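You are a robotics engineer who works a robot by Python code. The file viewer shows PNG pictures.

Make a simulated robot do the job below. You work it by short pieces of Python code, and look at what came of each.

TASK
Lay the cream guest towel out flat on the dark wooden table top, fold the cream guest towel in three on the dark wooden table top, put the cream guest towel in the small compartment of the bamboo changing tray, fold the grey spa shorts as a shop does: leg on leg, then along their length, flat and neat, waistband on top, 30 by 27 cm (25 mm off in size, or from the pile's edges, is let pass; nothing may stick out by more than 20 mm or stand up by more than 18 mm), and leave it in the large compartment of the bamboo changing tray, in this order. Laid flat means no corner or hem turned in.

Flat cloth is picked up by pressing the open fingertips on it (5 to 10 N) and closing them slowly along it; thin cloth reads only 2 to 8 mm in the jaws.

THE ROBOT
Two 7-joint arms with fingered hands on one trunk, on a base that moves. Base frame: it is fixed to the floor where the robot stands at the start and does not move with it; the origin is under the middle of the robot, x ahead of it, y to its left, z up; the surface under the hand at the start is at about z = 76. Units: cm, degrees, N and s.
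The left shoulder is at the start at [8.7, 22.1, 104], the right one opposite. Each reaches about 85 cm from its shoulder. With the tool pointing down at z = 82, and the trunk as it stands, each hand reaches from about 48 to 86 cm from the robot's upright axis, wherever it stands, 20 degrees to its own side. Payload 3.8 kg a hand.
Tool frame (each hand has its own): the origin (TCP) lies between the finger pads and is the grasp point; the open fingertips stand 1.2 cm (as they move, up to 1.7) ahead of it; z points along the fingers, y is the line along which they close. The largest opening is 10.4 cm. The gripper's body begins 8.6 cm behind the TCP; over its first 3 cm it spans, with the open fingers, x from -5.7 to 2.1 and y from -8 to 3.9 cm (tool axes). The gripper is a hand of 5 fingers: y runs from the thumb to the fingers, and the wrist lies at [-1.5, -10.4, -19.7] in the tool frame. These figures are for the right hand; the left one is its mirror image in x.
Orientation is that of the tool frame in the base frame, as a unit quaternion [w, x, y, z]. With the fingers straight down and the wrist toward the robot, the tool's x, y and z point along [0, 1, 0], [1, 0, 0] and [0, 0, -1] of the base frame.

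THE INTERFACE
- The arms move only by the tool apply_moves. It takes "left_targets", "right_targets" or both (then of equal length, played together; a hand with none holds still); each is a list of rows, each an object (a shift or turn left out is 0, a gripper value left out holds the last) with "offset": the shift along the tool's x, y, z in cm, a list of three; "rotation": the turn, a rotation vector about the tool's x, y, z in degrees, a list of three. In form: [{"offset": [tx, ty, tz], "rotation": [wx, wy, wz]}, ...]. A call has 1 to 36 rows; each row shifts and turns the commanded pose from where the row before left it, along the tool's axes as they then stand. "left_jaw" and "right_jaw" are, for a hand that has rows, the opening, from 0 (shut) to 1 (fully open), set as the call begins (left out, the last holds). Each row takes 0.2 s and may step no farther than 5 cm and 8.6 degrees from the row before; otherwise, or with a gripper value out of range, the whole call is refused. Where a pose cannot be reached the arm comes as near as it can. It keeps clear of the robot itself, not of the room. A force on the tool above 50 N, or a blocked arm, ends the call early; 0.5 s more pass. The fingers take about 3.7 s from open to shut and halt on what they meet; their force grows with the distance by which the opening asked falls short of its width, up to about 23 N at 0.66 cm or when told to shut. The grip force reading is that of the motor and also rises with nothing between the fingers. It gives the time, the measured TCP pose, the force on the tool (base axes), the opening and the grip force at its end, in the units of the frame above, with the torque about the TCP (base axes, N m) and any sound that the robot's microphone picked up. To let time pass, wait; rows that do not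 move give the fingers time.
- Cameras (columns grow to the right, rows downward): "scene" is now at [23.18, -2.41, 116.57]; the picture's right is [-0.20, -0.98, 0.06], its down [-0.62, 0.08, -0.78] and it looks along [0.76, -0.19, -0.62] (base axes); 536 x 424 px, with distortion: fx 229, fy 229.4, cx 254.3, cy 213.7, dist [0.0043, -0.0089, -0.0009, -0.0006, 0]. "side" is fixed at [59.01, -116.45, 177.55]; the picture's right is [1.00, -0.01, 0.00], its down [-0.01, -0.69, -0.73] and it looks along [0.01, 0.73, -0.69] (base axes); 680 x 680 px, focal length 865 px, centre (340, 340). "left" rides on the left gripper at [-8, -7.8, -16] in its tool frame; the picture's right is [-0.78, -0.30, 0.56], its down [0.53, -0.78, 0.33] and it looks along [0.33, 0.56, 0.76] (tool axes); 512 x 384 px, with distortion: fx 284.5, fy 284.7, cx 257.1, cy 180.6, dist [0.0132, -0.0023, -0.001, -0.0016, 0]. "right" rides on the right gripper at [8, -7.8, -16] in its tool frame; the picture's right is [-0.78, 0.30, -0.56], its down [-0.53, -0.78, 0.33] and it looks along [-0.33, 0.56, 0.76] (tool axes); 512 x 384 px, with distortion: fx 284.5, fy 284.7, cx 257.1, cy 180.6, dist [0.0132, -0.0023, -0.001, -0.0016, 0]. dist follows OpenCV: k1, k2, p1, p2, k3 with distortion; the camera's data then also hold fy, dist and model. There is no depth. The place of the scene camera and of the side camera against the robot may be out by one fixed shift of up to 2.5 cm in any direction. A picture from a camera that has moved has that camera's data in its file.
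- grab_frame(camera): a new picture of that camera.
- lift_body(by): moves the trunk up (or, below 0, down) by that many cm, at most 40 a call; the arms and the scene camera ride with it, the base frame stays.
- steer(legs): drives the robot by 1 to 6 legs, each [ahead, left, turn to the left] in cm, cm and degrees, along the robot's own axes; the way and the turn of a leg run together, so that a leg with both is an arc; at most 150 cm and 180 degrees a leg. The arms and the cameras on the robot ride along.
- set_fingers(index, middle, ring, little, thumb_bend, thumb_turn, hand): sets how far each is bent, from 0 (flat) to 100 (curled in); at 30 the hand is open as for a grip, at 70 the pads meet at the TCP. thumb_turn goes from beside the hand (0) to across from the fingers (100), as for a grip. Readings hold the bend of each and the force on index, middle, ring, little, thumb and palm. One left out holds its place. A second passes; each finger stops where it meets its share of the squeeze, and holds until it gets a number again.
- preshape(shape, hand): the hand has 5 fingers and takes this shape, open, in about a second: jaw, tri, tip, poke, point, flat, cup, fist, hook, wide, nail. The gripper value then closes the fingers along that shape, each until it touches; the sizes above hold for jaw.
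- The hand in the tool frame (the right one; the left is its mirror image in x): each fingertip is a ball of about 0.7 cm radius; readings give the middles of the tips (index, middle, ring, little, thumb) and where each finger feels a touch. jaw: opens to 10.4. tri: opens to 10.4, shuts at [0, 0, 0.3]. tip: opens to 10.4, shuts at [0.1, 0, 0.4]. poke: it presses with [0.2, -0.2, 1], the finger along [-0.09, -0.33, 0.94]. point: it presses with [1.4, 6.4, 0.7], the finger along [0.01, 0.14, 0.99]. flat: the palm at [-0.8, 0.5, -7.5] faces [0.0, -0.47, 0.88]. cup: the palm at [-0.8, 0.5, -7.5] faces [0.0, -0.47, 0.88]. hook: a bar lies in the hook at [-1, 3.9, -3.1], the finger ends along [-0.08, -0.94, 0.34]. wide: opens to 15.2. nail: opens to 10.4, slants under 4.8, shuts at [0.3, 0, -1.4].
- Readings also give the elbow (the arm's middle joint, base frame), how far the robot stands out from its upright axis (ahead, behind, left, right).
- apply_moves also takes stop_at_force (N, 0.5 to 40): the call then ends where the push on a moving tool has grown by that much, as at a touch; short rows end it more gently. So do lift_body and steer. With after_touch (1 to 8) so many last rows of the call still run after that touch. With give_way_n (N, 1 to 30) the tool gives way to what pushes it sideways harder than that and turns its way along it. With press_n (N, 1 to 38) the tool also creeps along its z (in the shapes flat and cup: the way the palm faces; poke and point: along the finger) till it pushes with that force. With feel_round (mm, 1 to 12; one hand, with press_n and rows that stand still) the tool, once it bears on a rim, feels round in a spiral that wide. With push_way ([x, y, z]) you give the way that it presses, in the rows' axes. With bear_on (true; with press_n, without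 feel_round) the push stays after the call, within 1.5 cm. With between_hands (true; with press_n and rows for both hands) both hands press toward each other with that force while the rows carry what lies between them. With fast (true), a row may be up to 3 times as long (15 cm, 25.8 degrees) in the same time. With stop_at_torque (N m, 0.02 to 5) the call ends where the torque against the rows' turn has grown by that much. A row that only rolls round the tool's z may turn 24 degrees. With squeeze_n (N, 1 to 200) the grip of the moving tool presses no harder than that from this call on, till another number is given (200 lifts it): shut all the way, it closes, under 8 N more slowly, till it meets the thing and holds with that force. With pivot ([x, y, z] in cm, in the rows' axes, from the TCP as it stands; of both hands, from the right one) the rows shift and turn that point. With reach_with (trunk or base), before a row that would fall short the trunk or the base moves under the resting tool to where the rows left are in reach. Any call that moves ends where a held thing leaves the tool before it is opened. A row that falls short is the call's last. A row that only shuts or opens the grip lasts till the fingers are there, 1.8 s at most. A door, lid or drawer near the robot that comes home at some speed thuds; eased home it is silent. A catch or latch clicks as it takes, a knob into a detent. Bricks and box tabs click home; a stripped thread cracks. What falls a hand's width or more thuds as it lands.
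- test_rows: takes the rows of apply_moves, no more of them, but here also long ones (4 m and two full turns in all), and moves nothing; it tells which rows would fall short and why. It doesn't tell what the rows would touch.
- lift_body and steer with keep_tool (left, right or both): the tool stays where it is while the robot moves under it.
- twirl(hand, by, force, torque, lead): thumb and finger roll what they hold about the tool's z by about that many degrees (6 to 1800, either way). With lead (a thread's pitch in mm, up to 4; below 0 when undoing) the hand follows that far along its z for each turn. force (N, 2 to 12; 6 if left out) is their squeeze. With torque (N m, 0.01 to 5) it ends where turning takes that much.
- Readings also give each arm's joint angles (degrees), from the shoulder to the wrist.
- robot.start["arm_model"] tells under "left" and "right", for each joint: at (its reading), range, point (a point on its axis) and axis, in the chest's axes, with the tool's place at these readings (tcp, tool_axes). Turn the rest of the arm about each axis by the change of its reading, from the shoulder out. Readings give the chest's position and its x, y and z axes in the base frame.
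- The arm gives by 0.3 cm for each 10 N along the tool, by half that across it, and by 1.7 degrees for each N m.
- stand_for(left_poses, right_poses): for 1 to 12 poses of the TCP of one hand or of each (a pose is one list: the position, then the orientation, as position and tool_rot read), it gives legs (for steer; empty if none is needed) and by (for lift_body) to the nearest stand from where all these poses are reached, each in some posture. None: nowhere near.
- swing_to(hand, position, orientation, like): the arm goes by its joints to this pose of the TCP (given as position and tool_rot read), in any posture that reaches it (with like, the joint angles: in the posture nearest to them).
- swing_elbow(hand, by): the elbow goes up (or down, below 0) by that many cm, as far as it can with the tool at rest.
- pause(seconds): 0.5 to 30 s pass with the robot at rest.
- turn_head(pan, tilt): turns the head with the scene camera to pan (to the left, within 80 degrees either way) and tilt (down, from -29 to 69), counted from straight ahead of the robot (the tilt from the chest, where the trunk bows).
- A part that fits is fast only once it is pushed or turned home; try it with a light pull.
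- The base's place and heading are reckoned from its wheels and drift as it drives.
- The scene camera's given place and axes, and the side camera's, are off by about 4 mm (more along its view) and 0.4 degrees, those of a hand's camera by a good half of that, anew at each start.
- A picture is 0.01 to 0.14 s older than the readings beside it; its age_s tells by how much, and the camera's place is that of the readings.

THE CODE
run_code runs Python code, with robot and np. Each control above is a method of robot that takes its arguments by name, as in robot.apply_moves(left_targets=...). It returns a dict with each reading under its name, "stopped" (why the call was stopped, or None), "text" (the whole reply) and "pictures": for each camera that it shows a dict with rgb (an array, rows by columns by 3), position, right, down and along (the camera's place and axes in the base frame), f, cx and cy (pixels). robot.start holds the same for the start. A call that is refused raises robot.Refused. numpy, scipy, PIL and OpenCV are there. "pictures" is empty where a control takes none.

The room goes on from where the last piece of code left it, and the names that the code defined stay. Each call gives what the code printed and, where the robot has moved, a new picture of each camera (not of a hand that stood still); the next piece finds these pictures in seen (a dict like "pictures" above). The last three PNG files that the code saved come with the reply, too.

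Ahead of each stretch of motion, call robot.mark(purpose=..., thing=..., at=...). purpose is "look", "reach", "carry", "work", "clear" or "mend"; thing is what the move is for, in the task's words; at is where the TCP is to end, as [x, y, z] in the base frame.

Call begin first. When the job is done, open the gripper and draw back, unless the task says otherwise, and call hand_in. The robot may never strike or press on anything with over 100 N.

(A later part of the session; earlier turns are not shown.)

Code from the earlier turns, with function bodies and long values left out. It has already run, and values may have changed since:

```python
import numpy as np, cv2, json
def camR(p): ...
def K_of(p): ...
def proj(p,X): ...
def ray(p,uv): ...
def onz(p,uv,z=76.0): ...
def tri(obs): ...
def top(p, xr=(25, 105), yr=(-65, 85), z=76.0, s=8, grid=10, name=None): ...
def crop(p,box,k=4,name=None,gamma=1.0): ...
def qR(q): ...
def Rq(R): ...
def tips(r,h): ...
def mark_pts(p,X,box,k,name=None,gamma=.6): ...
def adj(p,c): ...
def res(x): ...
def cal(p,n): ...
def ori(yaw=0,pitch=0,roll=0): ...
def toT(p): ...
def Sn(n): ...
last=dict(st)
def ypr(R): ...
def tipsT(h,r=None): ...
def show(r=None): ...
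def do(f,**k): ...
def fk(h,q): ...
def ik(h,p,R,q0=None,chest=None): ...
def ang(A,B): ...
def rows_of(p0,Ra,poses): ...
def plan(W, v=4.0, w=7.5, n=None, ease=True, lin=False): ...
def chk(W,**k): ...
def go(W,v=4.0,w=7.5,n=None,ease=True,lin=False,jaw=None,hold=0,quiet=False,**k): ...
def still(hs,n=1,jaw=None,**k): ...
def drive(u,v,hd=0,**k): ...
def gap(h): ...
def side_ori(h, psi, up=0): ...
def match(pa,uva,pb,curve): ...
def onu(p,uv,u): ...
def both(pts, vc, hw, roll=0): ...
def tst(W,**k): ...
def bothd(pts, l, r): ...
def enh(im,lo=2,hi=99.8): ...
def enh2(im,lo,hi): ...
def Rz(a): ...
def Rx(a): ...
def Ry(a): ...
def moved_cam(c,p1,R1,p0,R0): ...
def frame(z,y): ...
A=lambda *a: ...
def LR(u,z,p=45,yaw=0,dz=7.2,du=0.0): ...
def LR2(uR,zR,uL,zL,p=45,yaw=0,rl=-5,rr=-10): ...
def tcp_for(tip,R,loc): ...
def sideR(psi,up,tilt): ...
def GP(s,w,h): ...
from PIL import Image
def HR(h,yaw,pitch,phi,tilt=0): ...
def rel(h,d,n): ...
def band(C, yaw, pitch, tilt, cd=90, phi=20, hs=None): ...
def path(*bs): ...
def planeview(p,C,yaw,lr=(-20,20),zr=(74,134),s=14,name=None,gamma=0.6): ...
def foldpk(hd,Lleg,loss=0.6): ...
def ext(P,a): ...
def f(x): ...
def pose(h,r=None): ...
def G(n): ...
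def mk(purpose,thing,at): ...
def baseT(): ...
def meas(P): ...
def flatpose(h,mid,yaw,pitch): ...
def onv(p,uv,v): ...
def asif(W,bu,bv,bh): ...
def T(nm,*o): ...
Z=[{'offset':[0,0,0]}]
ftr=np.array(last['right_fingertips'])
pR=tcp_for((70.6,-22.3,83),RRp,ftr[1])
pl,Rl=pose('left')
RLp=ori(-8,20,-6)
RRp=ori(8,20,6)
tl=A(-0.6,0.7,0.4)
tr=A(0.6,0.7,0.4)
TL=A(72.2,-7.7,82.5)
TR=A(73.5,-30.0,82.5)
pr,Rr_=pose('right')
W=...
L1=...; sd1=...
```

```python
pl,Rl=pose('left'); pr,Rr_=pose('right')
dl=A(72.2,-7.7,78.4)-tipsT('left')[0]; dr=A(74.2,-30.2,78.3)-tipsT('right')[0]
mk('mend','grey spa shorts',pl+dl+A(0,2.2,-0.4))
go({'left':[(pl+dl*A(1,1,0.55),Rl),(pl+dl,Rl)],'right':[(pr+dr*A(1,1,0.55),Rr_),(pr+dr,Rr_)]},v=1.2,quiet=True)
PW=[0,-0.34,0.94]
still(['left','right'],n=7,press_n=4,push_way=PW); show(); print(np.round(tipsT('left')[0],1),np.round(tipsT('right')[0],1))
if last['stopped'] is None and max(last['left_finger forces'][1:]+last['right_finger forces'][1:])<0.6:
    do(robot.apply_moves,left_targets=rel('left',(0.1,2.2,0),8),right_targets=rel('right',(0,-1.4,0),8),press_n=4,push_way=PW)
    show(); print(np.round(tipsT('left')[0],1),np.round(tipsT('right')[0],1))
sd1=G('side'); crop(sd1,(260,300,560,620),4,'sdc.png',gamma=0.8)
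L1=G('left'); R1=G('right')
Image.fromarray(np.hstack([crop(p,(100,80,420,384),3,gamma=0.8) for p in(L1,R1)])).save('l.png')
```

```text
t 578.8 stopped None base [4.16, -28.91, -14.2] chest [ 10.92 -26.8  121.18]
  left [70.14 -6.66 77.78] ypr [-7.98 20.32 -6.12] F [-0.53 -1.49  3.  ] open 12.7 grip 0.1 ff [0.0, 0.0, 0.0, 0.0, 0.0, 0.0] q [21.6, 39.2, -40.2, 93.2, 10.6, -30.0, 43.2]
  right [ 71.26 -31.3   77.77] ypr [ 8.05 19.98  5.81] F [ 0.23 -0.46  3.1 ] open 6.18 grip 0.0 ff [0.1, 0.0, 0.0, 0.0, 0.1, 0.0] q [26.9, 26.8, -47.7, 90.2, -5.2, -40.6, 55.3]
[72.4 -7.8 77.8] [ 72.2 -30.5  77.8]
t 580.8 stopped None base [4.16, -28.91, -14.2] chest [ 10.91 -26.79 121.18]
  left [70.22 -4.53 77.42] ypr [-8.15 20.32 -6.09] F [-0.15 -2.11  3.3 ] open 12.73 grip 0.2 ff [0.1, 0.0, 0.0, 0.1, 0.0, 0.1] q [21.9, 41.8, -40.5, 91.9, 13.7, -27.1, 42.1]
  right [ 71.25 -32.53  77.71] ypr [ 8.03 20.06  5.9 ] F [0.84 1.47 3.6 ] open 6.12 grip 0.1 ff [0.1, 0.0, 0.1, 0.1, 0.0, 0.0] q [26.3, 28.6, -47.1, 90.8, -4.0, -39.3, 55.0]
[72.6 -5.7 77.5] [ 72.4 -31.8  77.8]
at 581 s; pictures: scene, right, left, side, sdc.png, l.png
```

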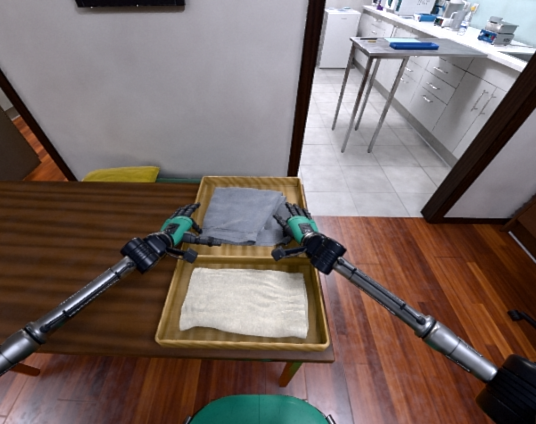

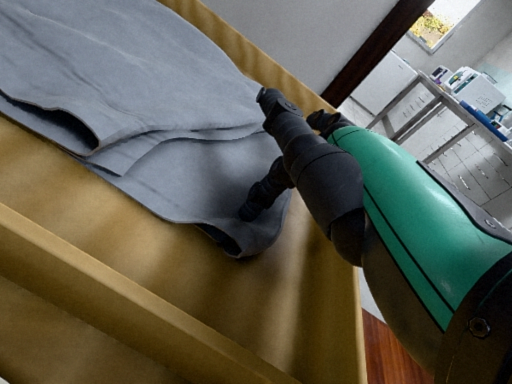

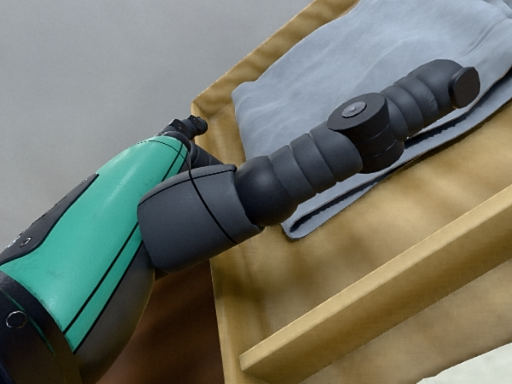

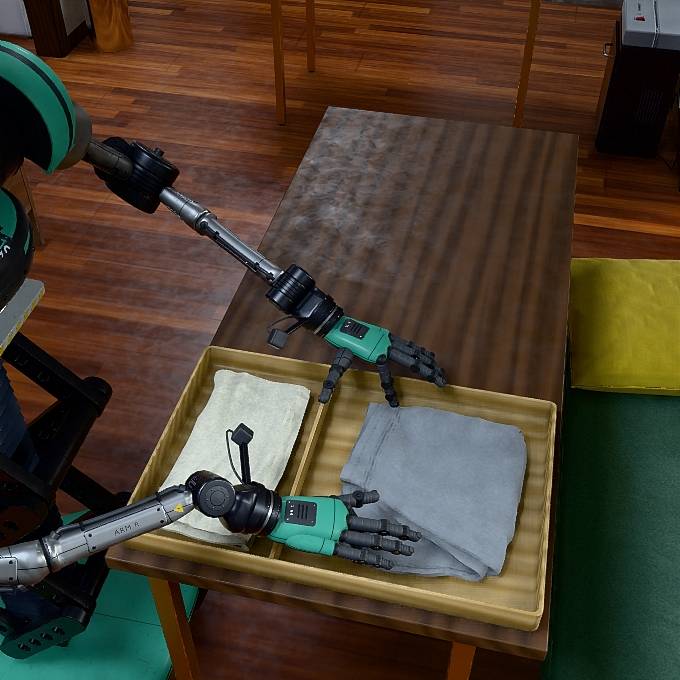

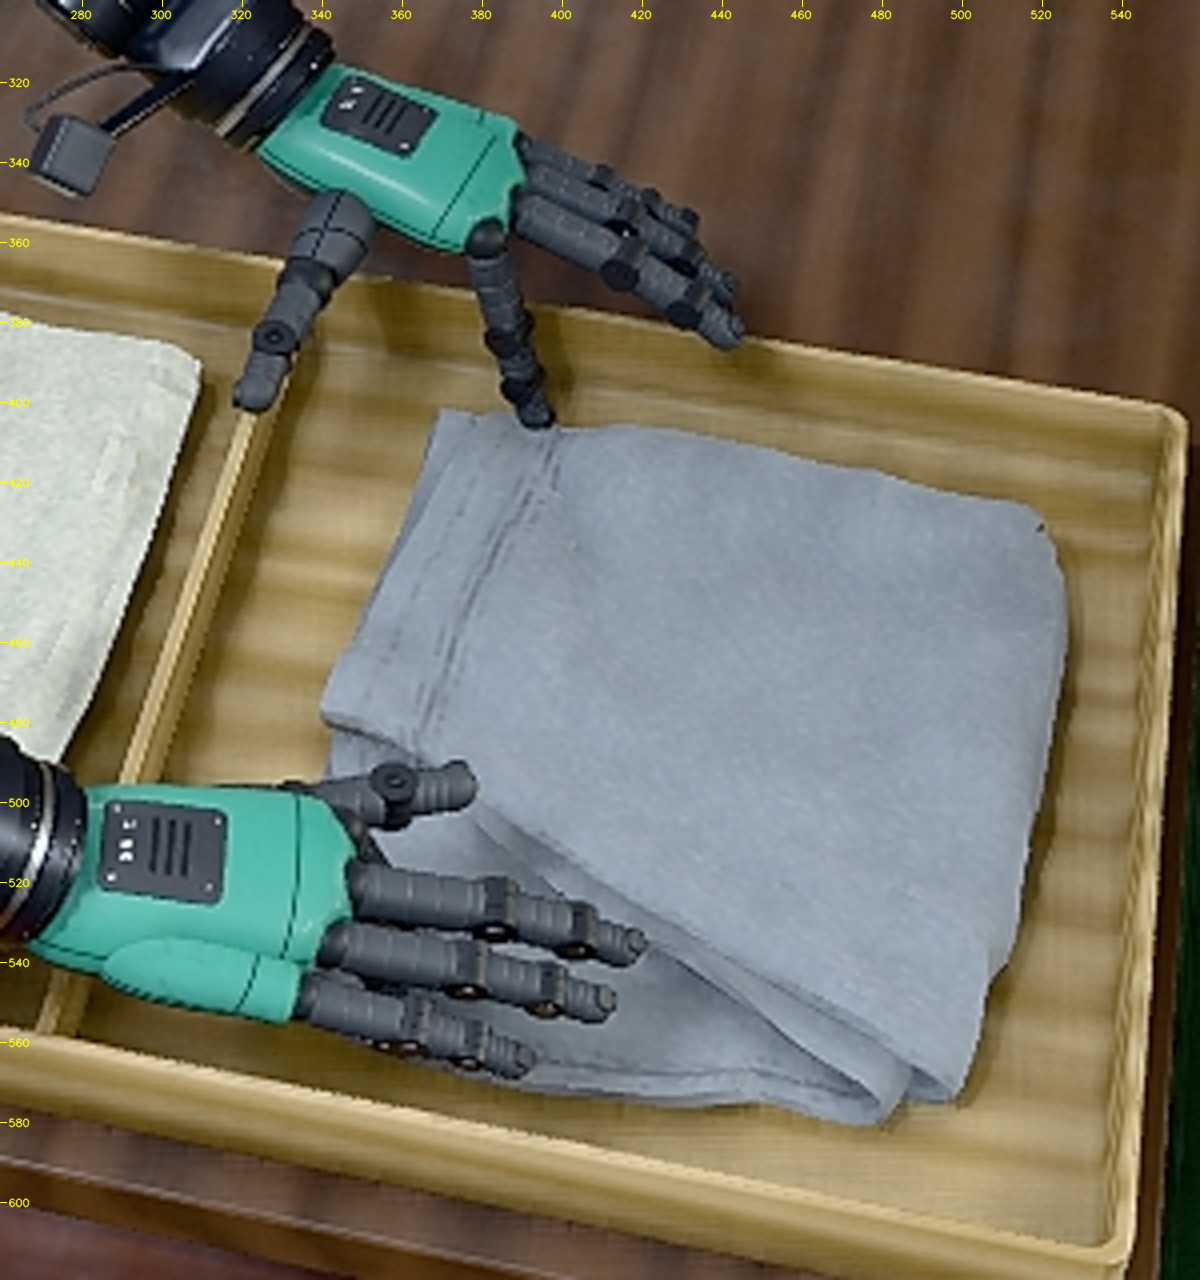

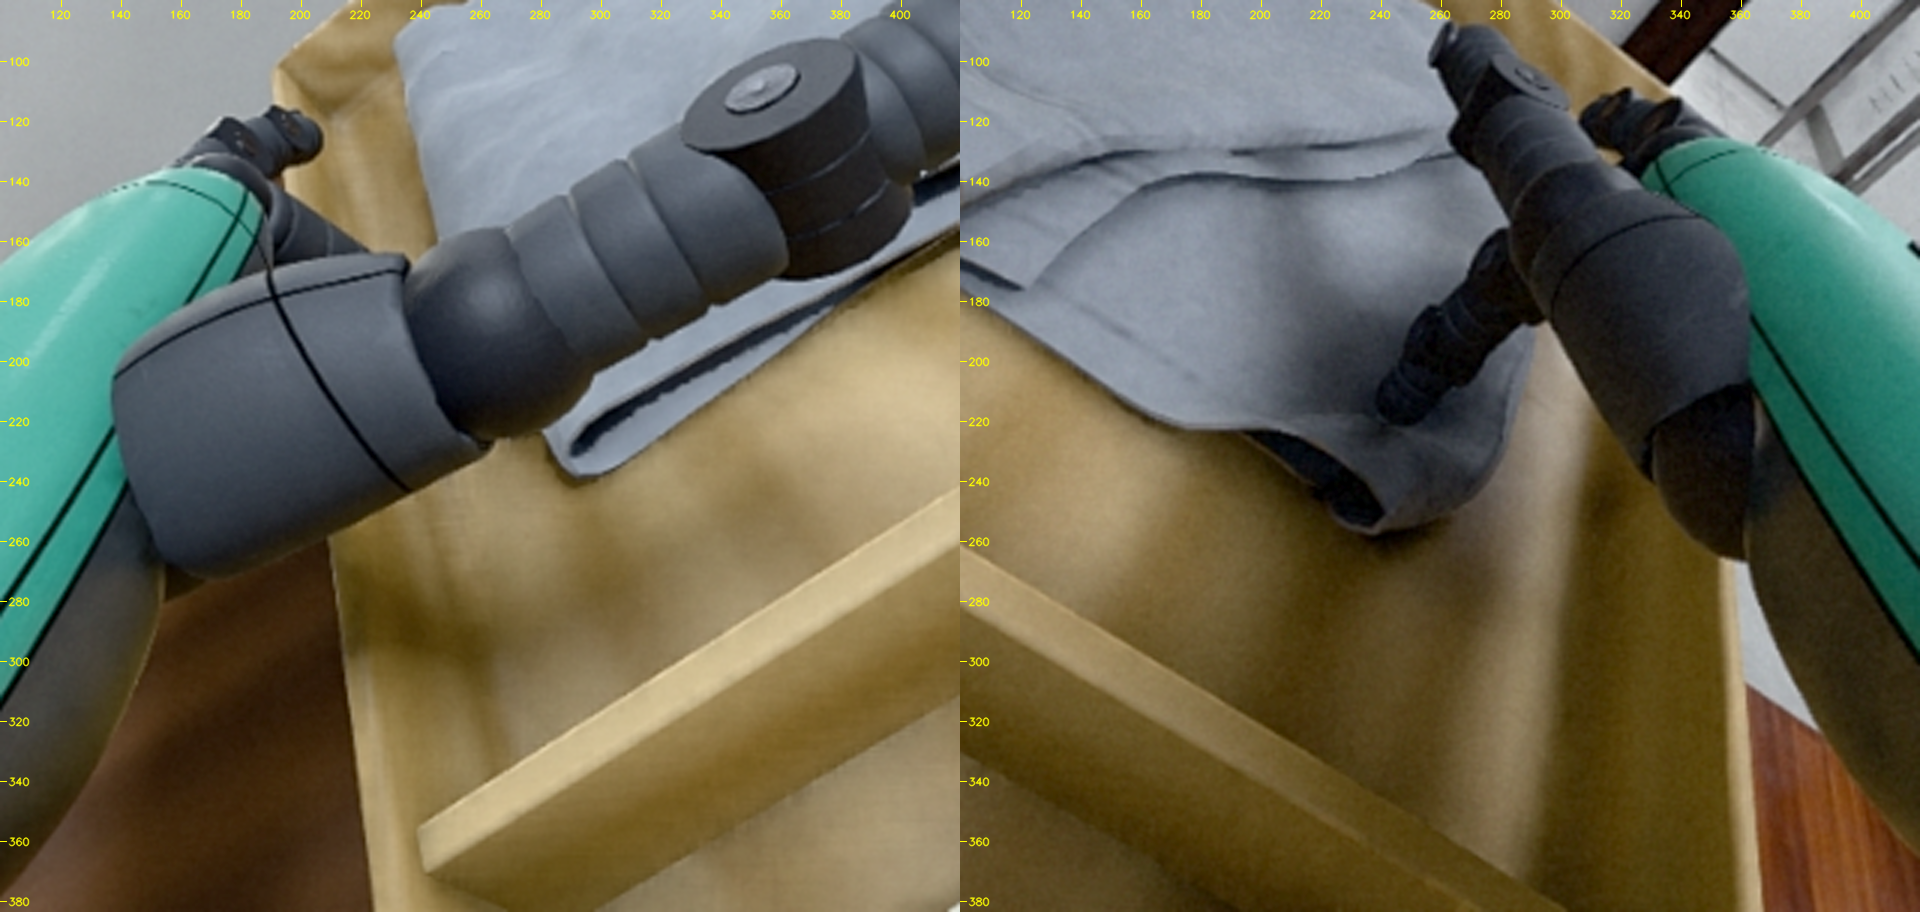

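```python
pl,Rl=pose('left'); pr,Rr_=pose('right')
W={'left':[(pl+A(0,-0.1,3),Rl),(pl+A(-2,1,9),Rl),(A(63,0,93),HR('left',1,30,12))],
   'right':[(pr+A(0,0.1,3),Rr_),(pr+A(-2,-2,9),Rr_),(A(61,-43,94),HR('right',1,30,16))]}
if tst(W,v=3):
    mk('clear','grey spa shorts',(63,0,93))
    go(W,v=3,quiet=True,hold=1)
    do(robot.preshape,shape='flat',hand='left'); do(robot.preshape,shape='flat',hand='right'); show()
    sd1=G('side'); sc1=G('scene'); L=G('left'); Rr=G('right')
    crop(sd1,(280,370,560,620),4,'sdc.png',gamma=0.8)
    Image.fromarray(np.hstack([crop(L,(280,40,512,290),4,gamma=0.9),crop(Rr,(0,40,250,290),4,gamma=0.8)])).save('l.png')
    ims=[top(p,(58,100),(-42,0),78,16,5) for p in(sc1,sd1,L,Rr)]
    Image.fromarray(np.vstack([np.hstack(ims[:2]),np.hstack(ims[2:])])).save('tops.png')
```

```text
10 every row is in reach
left 
t 583.8 stopped None base [4.16, -28.91, -14.2] chest [ 11.   -26.8  121.18]
  left [69.3  -4.11 83.93] ypr [-8.18 20.13 -5.96] F [ 0.25 -1.69  0.4 ] open 0.0 grip 0.1 ff [0.0, 0.0, 0.0, 0.0, 0.1, 0.1] q [22.6, 48.8, -38.1, 103.9, 19.4, -35.5, 42.6]
  right [ 70.41 -33.54  84.13] ypr [ 8.05 19.98  5.81] F [ 0.18 -0.26 -0.1 ] open 9.6 grip 0.0 ff [0.0, 0.0, 0.0, 0.1, 0.0, 0.0] q [27.7, 34.1, -45.0, 102.9, 3.5, -48.6, 51.5]
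at 584 s; pictures: scene, right, left, side, sdc.png, l.png, tops.png
```

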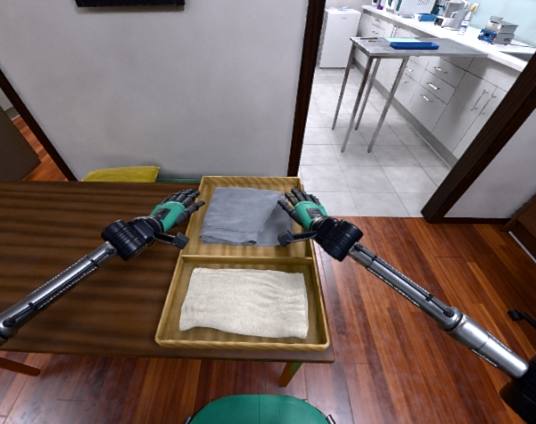

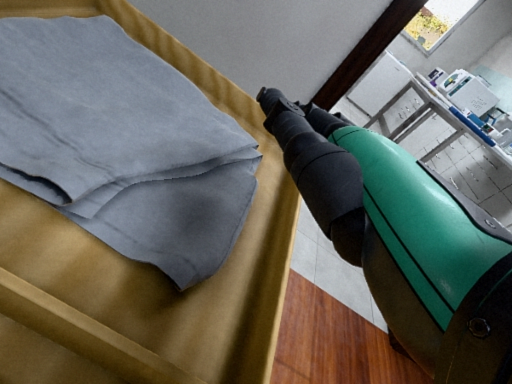

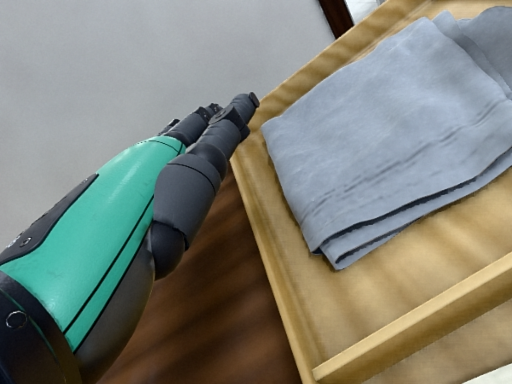

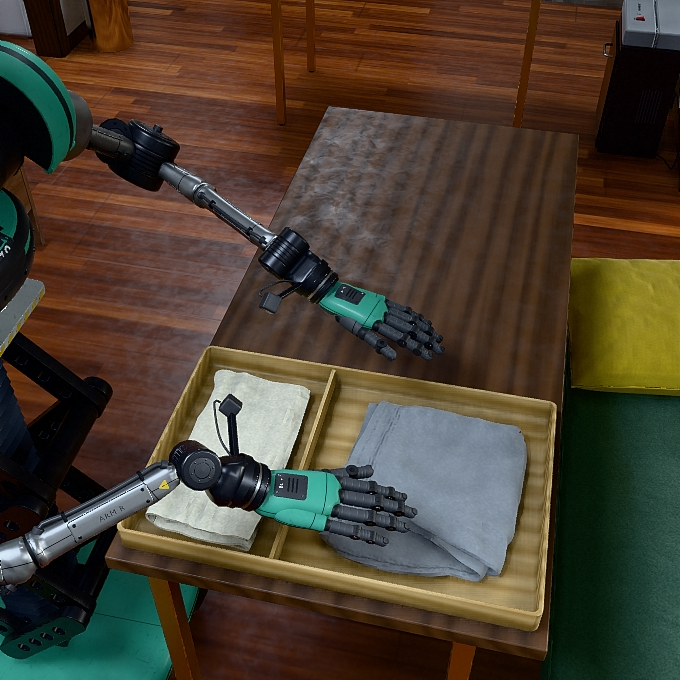

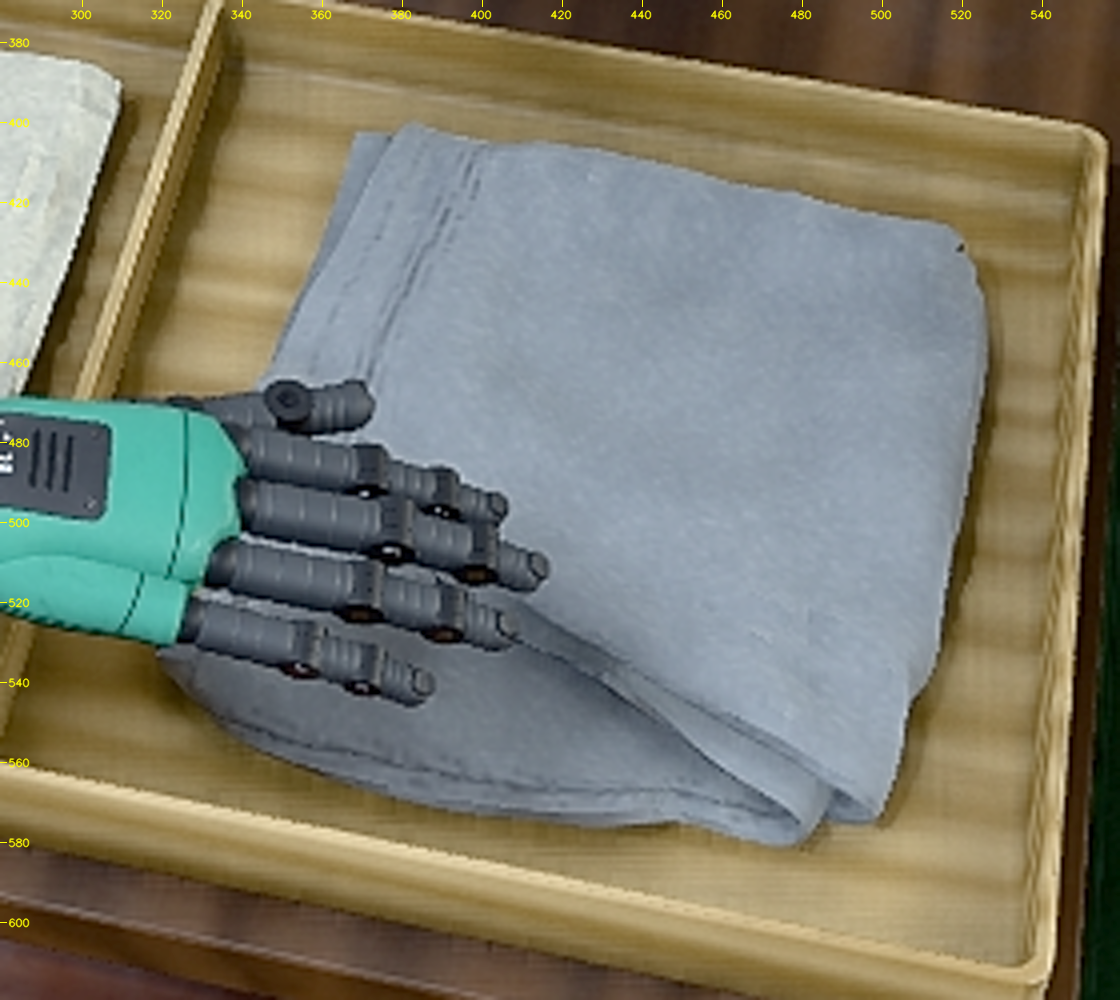

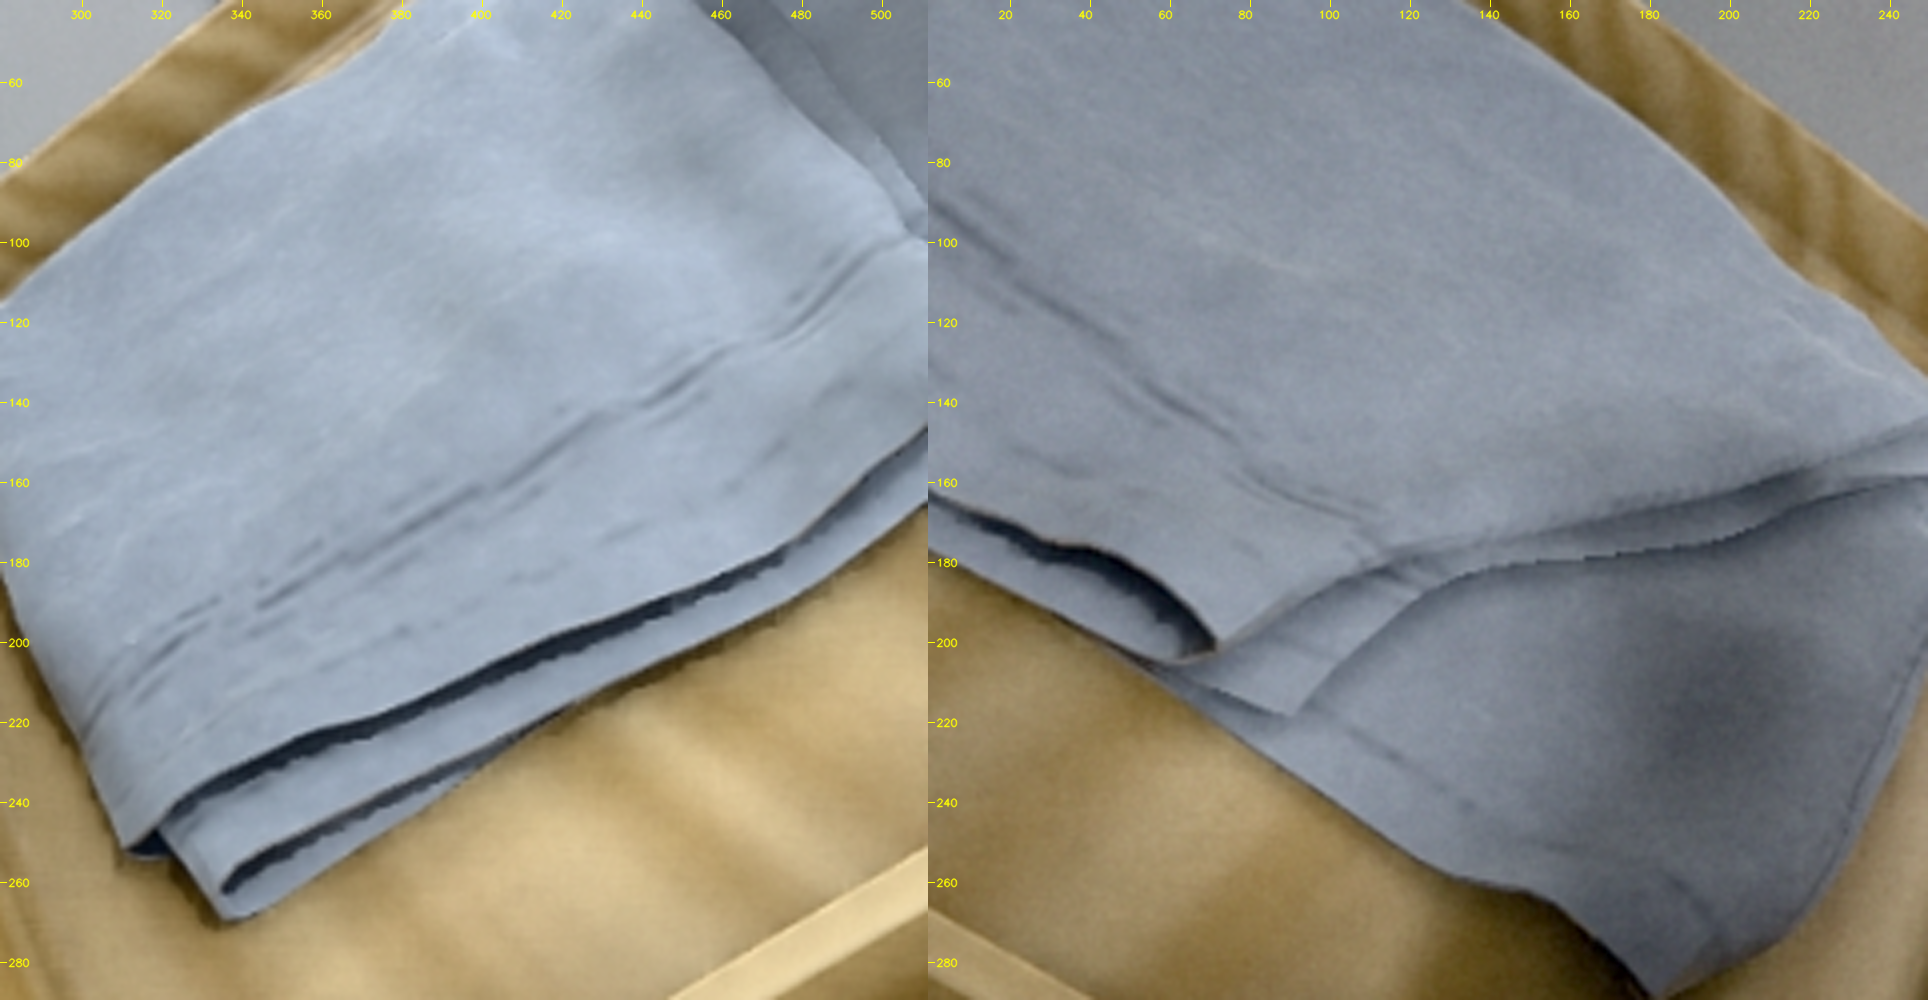

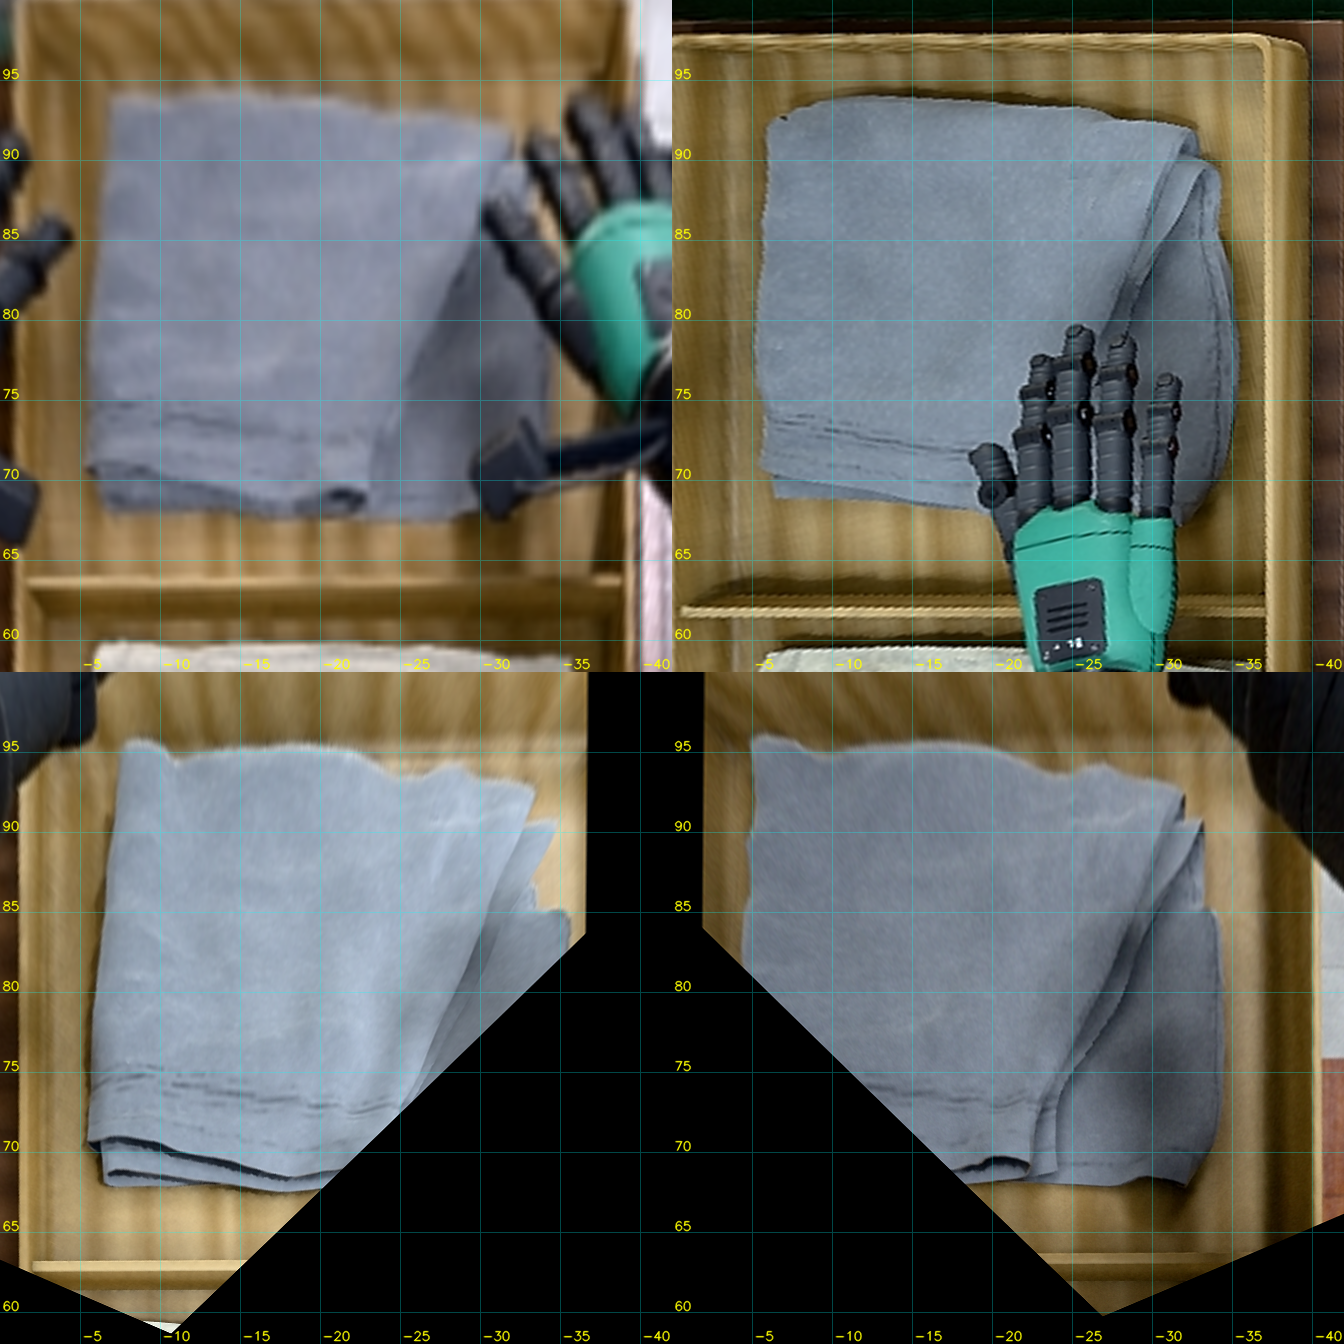

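```python
W={'left':[(A(63,0,93),HR('left',1,30,12))],'right':[(A(59,-44,94),HR('right',1,30,16))]}
if tst(W,v=3):
    mk('clear','grey spa shorts',(63,0,93))
    go(W,v=3,hold=1)
    sd1=G('side'); sc1=G('scene'); L=G('left'); Rr=G('right')
    crop(sd1,(280,370,560,620),4,'sdc.png',gamma=0.8)
    Image.fromarray(np.hstack([crop(L,(280,40,512,290),4,gamma=0.9),crop(Rr,(0,40,250,290),4,gamma=0.8)])).save('l.png')
    ims=[top(p,(58,100),(-42,0),78,16,5) for p in(sc1,sd1,L,Rr)]
    Image.fromarray(np.vstack([np.hstack(ims[:2]),np.hstack(ims[2:])])).save('tops.png')
```

```text
9 every row is in reach
left 
t 586.2 stopped None base [4.16, -28.91, -14.2] chest [ 11.05 -26.85 121.12]
  left [62.99  0.04 93.06] ypr [  1.2   29.85 -12.  ] F [ 0.66 -2.41  0.4 ] open 0.0 grip 0.2 ff [0.0, 0.0, 0.0, 0.1, 0.0, 0.0] q [-7.1, 61.1, -10.5, 127.4, 6.4, -34.1, 63.8]
  right [ 59.02 -43.97  94.1 ] ypr [ 0.91 30.06 16.06] F [ 0.3  -0.33  0.2 ] open 0.0 grip 0.0 ff [0.0, 0.0, 0.0, 0.0, 0.0, 0.0] q [-16.2, 67.5, -9.6, 137.9, -6.5, -37.0, 81.5]
  err {'left': [-0.01, 0.04, 0.06], 'right': [0.02, 0.03, 0.1]}
at 586 s; pictures: scene, right, left, side, sdc.png, l.png, tops.png
```

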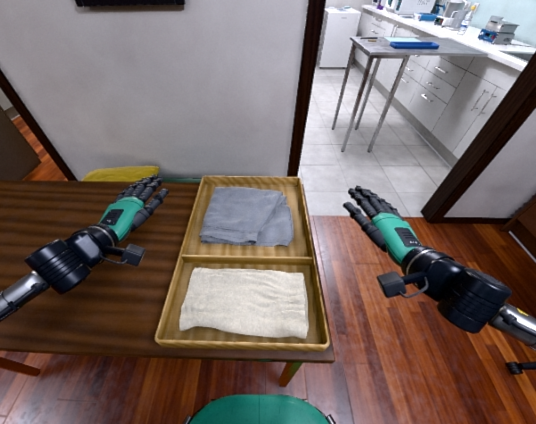

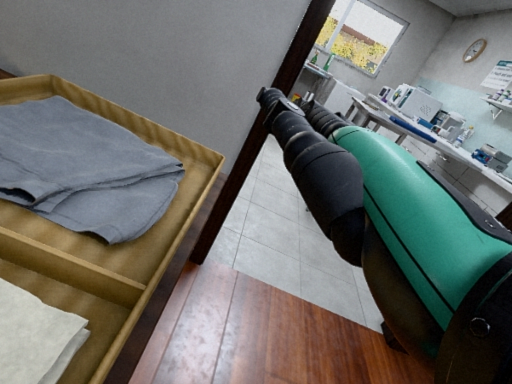

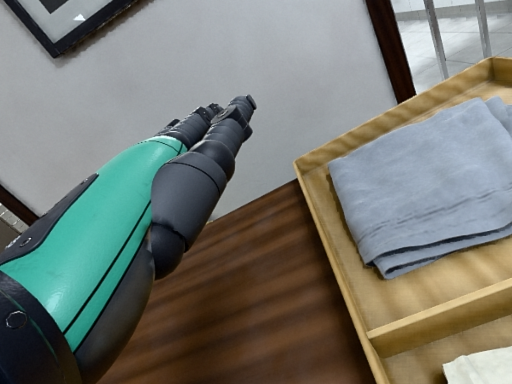

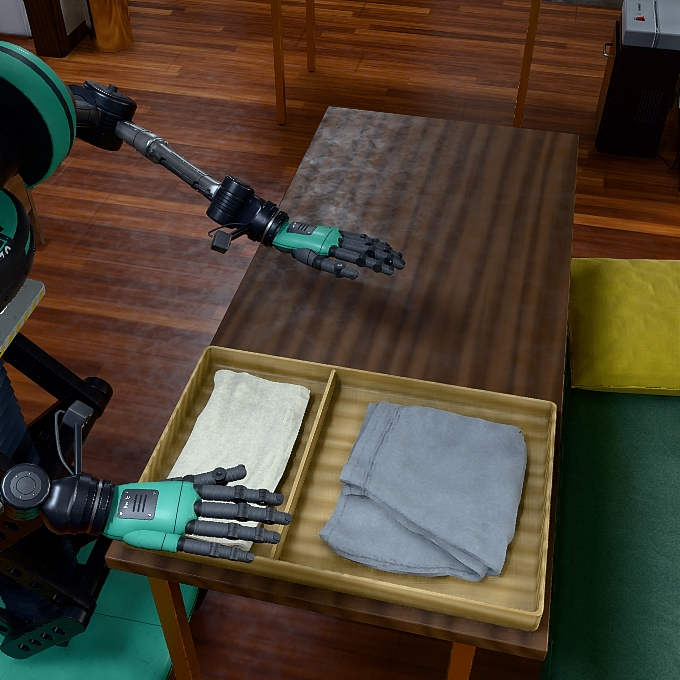

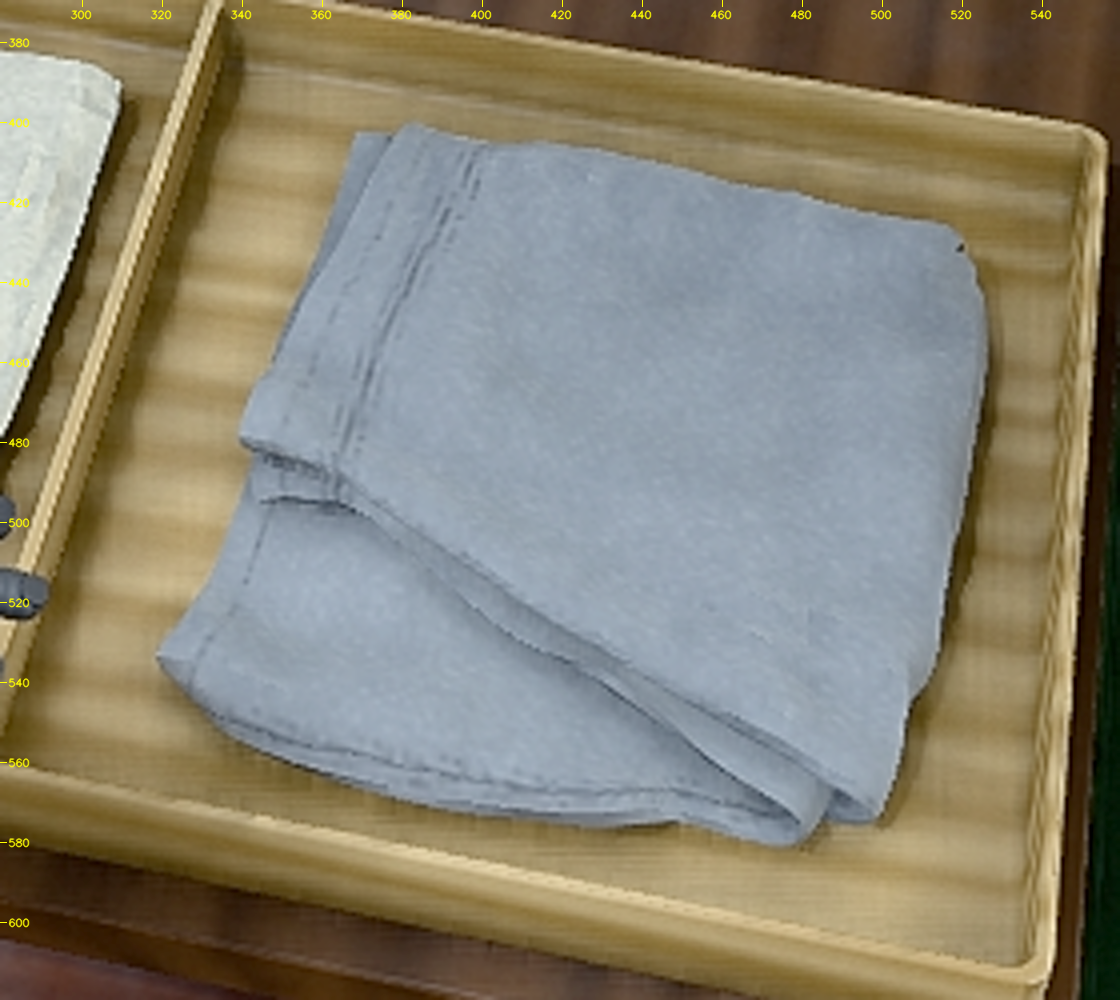

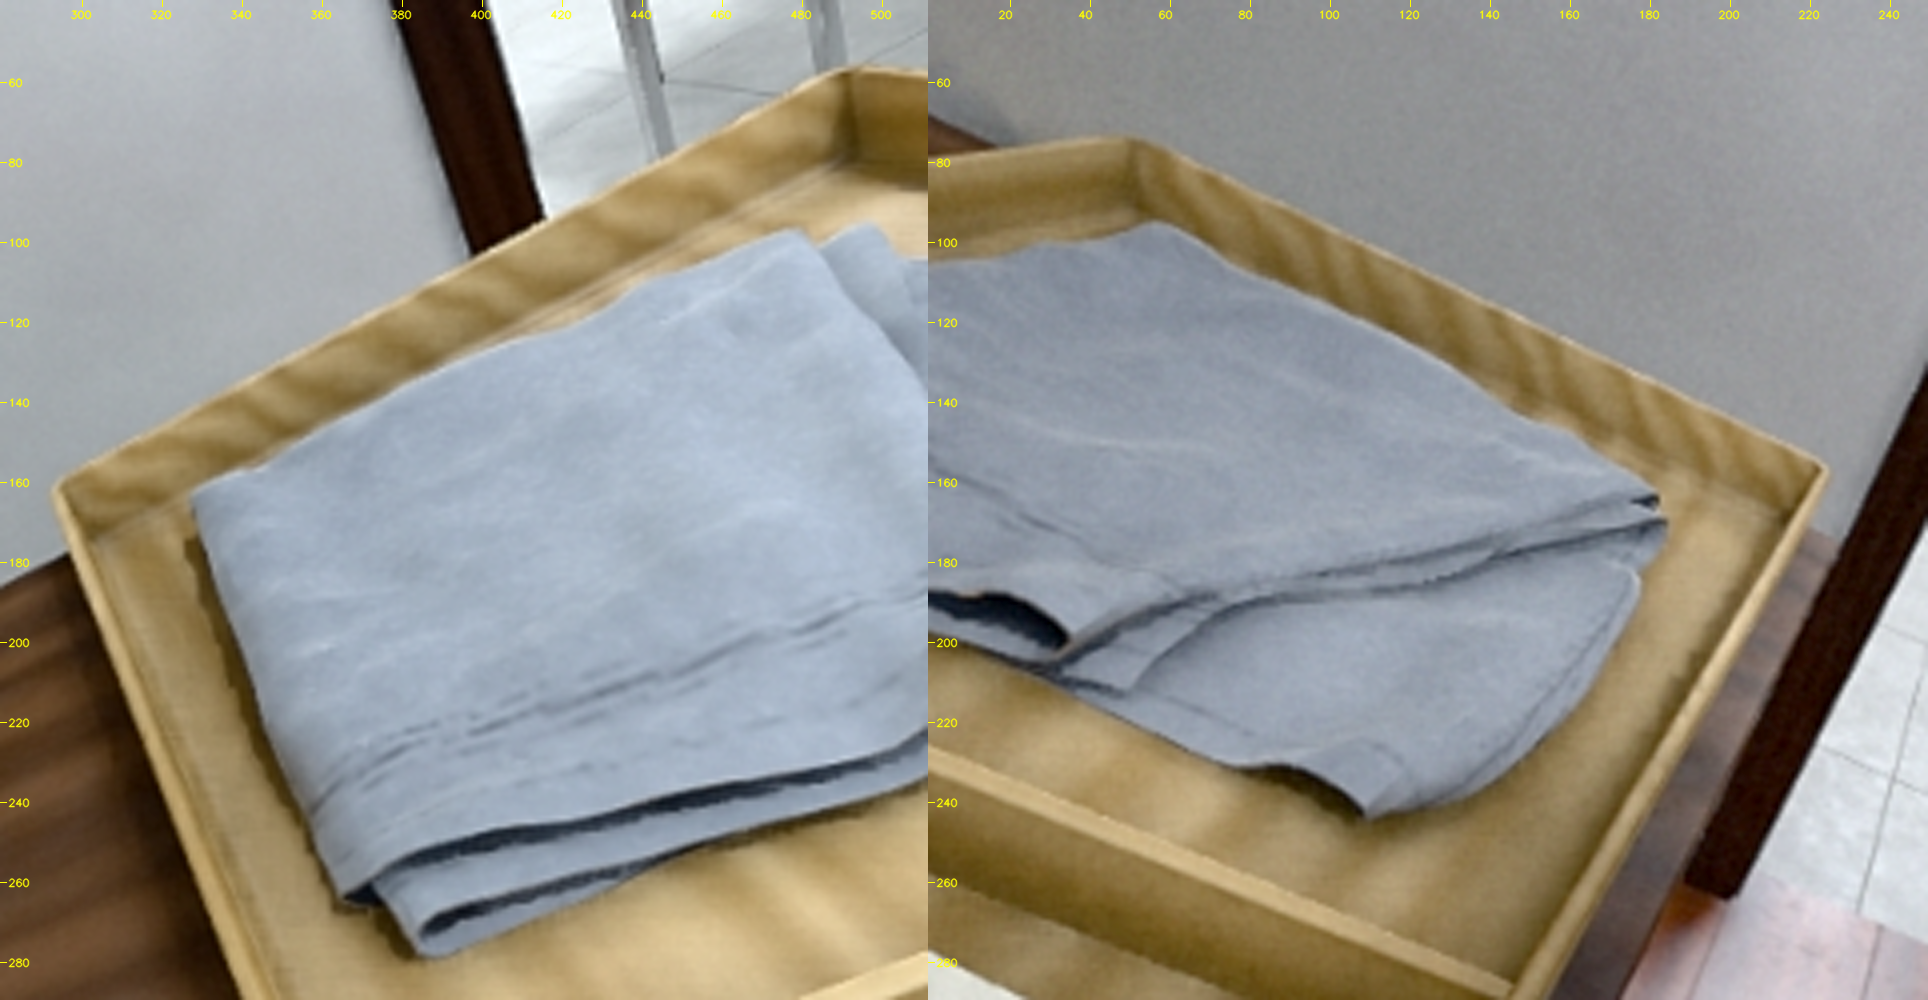

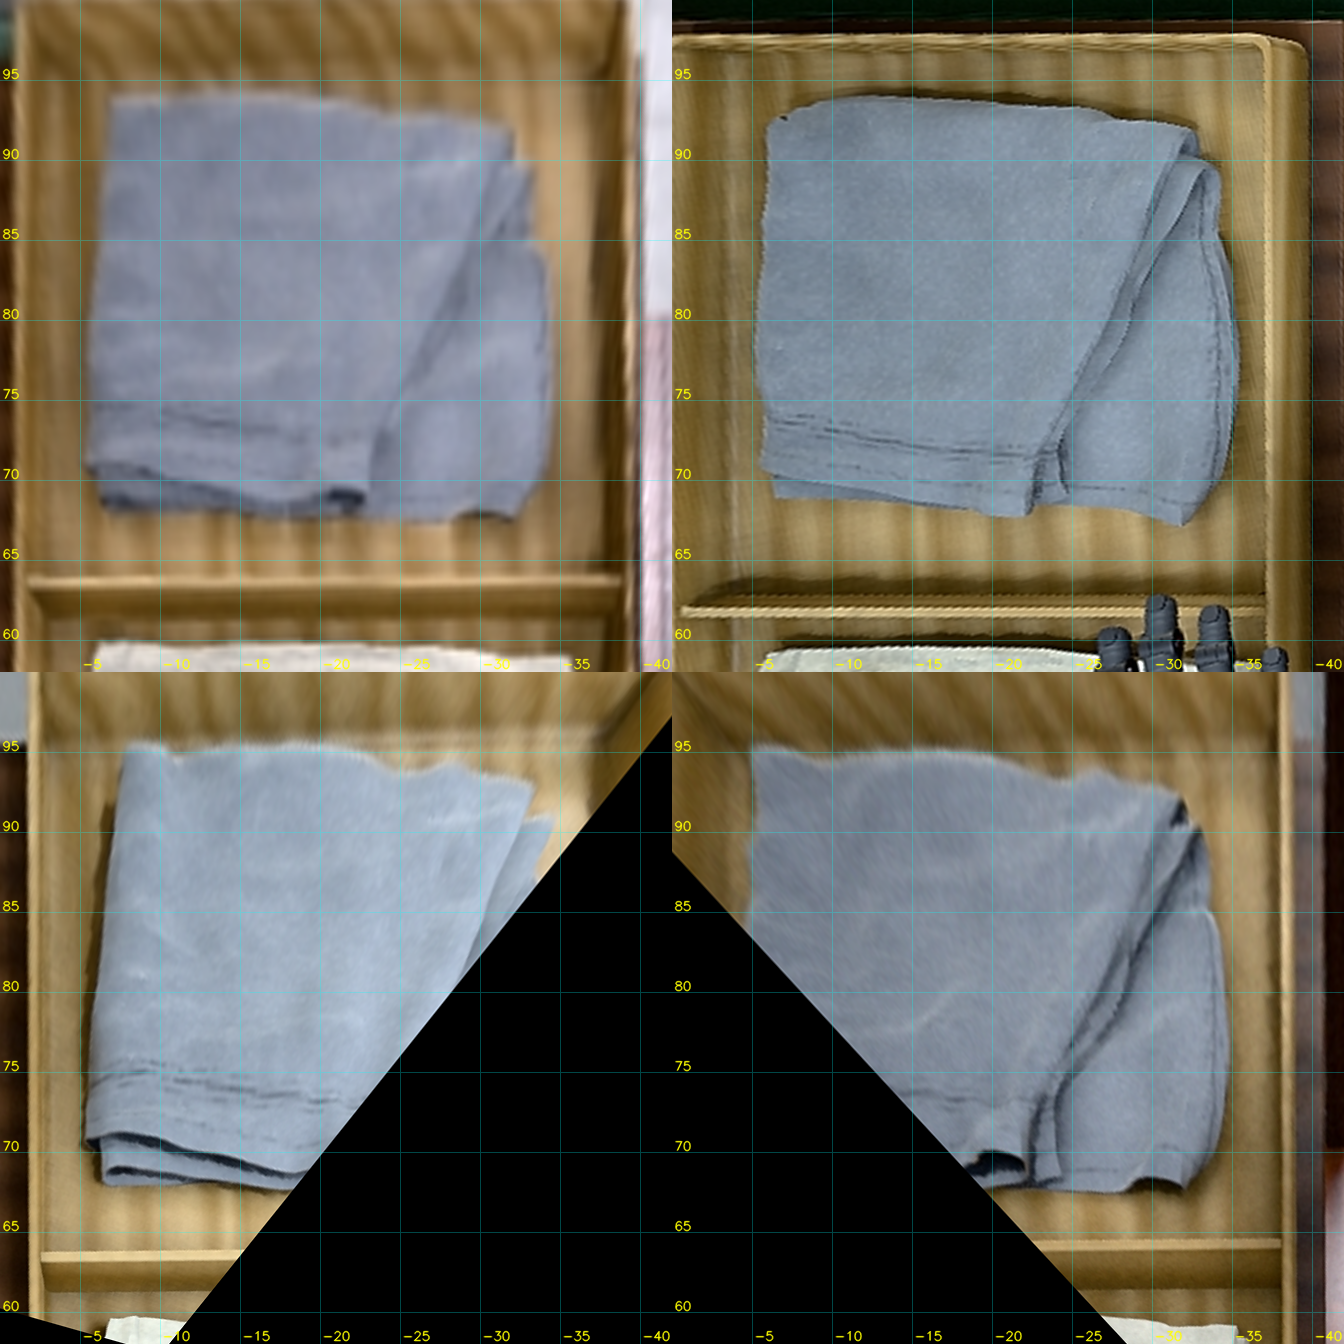

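```python
T('band outer corner',(Rr,(35,200)),(sd1,(339.5,478.5)))
T('arch apex',(Rr,(16,187.5)),(sd1,(344.5,465)),(L,(512,222)))
T('seam outer',(Rr,(62,187)),(sd1,(364,485)))
T('band left top',(L,(381,255)),(sd1,(379,403)))
T('fold left',(L,(329,162.5)),(sd1,(517,426)),(Rr,(57,95)))
T('hem outer',(Rr,(110,243.5)),(sd1,(319,533)))
T('lower band corner',(Rr,(49,212)),(sd1,(344.5,495)))
# body height by matching the band seam between the left hand camera and the side camera
for a in[(385,225),(420,214),(460,202),(490,192)]:
    print('seam',np.round(match(L,a,sd1,[(399,406),(391,420),(381,440),(373,458),(366,475),(362,486)])[0],1))
P=np.vstack([onz(L,[(366,263),(357,243),(345,212)],77.6),onz(L,[(386,279)],77.0),onz(Rr,[(140,236),(160,217),(175,193),(110,243.5)],77.3),onz(sd1,[(526,450),(525,470),(519,505),(512,538),(500,570),(480,580)],77.9),onz(sd1,[(339.5,478.5),(350,455)],79.2),[[92,-7.4,79.5]]])
print(np.round(P[:,:2],1).tolist()); meas(P[:,:2])
```

```text
band outer corner [ 68.  -23.   79.4] [[0.2, 0.3], [0.1, -0.3]]
arch apex [ 68.6 -19.6  78.5] [[-7.2, 3.3], [4.1, -0.5], [5.1, -4.1]]
seam outer [ 71.7 -23.3  79.3] [[0.0, 0.0], [0.0, -0.1]]
band left top [70.5 -7.1 78.8] [[-1.9, -0.9], [-0.9, 0.8]]
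fold left [91.8 -7.7 79.9] [[-1.5, 0.6], [-1.3, -0.0], [2.0, 0.4]]
hem outer [ 67.3 -32.2  78.6] [[-0.1, -0.2], [-0.1, 0.2]]
lower band corner [ 69.  -24.1  77.3] [[0.8, 1.0], [0.3, -1.0]]
seam [73.4 -9.3 79.5]
seam [ 72.8 -13.1  79.6]
seam [ 72.2 -16.9  79.5]
seam [ 71.8 -19.7  79.5]
[[71.2, -5.5], [74.5, -5.7], [80.8, -6.3], [68.8, -6.6], [71.4, -34.1], [76.3, -34.6], [83.2, -34.2], [68.4, -31.8], [93.8, -10.3], [94.0, -14.2], [93.6, -20.7], [93.1, -26.4], [92.0, -31.8], [89.6, -33.9], [68.0, -22.9], [68.5, -18.4], [92.0, -7.4]]
min -3.0 [25.6 28.8]  |  4: 26.8x29.6 2: 26.3x29.3 0: 26.0x29.1 -3: 25.6x28.8 -6: 26.3x28.7 -9: 27.1x29.6 -12: 27.9x30.4
at 586 s; pictures: none, as the robot has not moved
```

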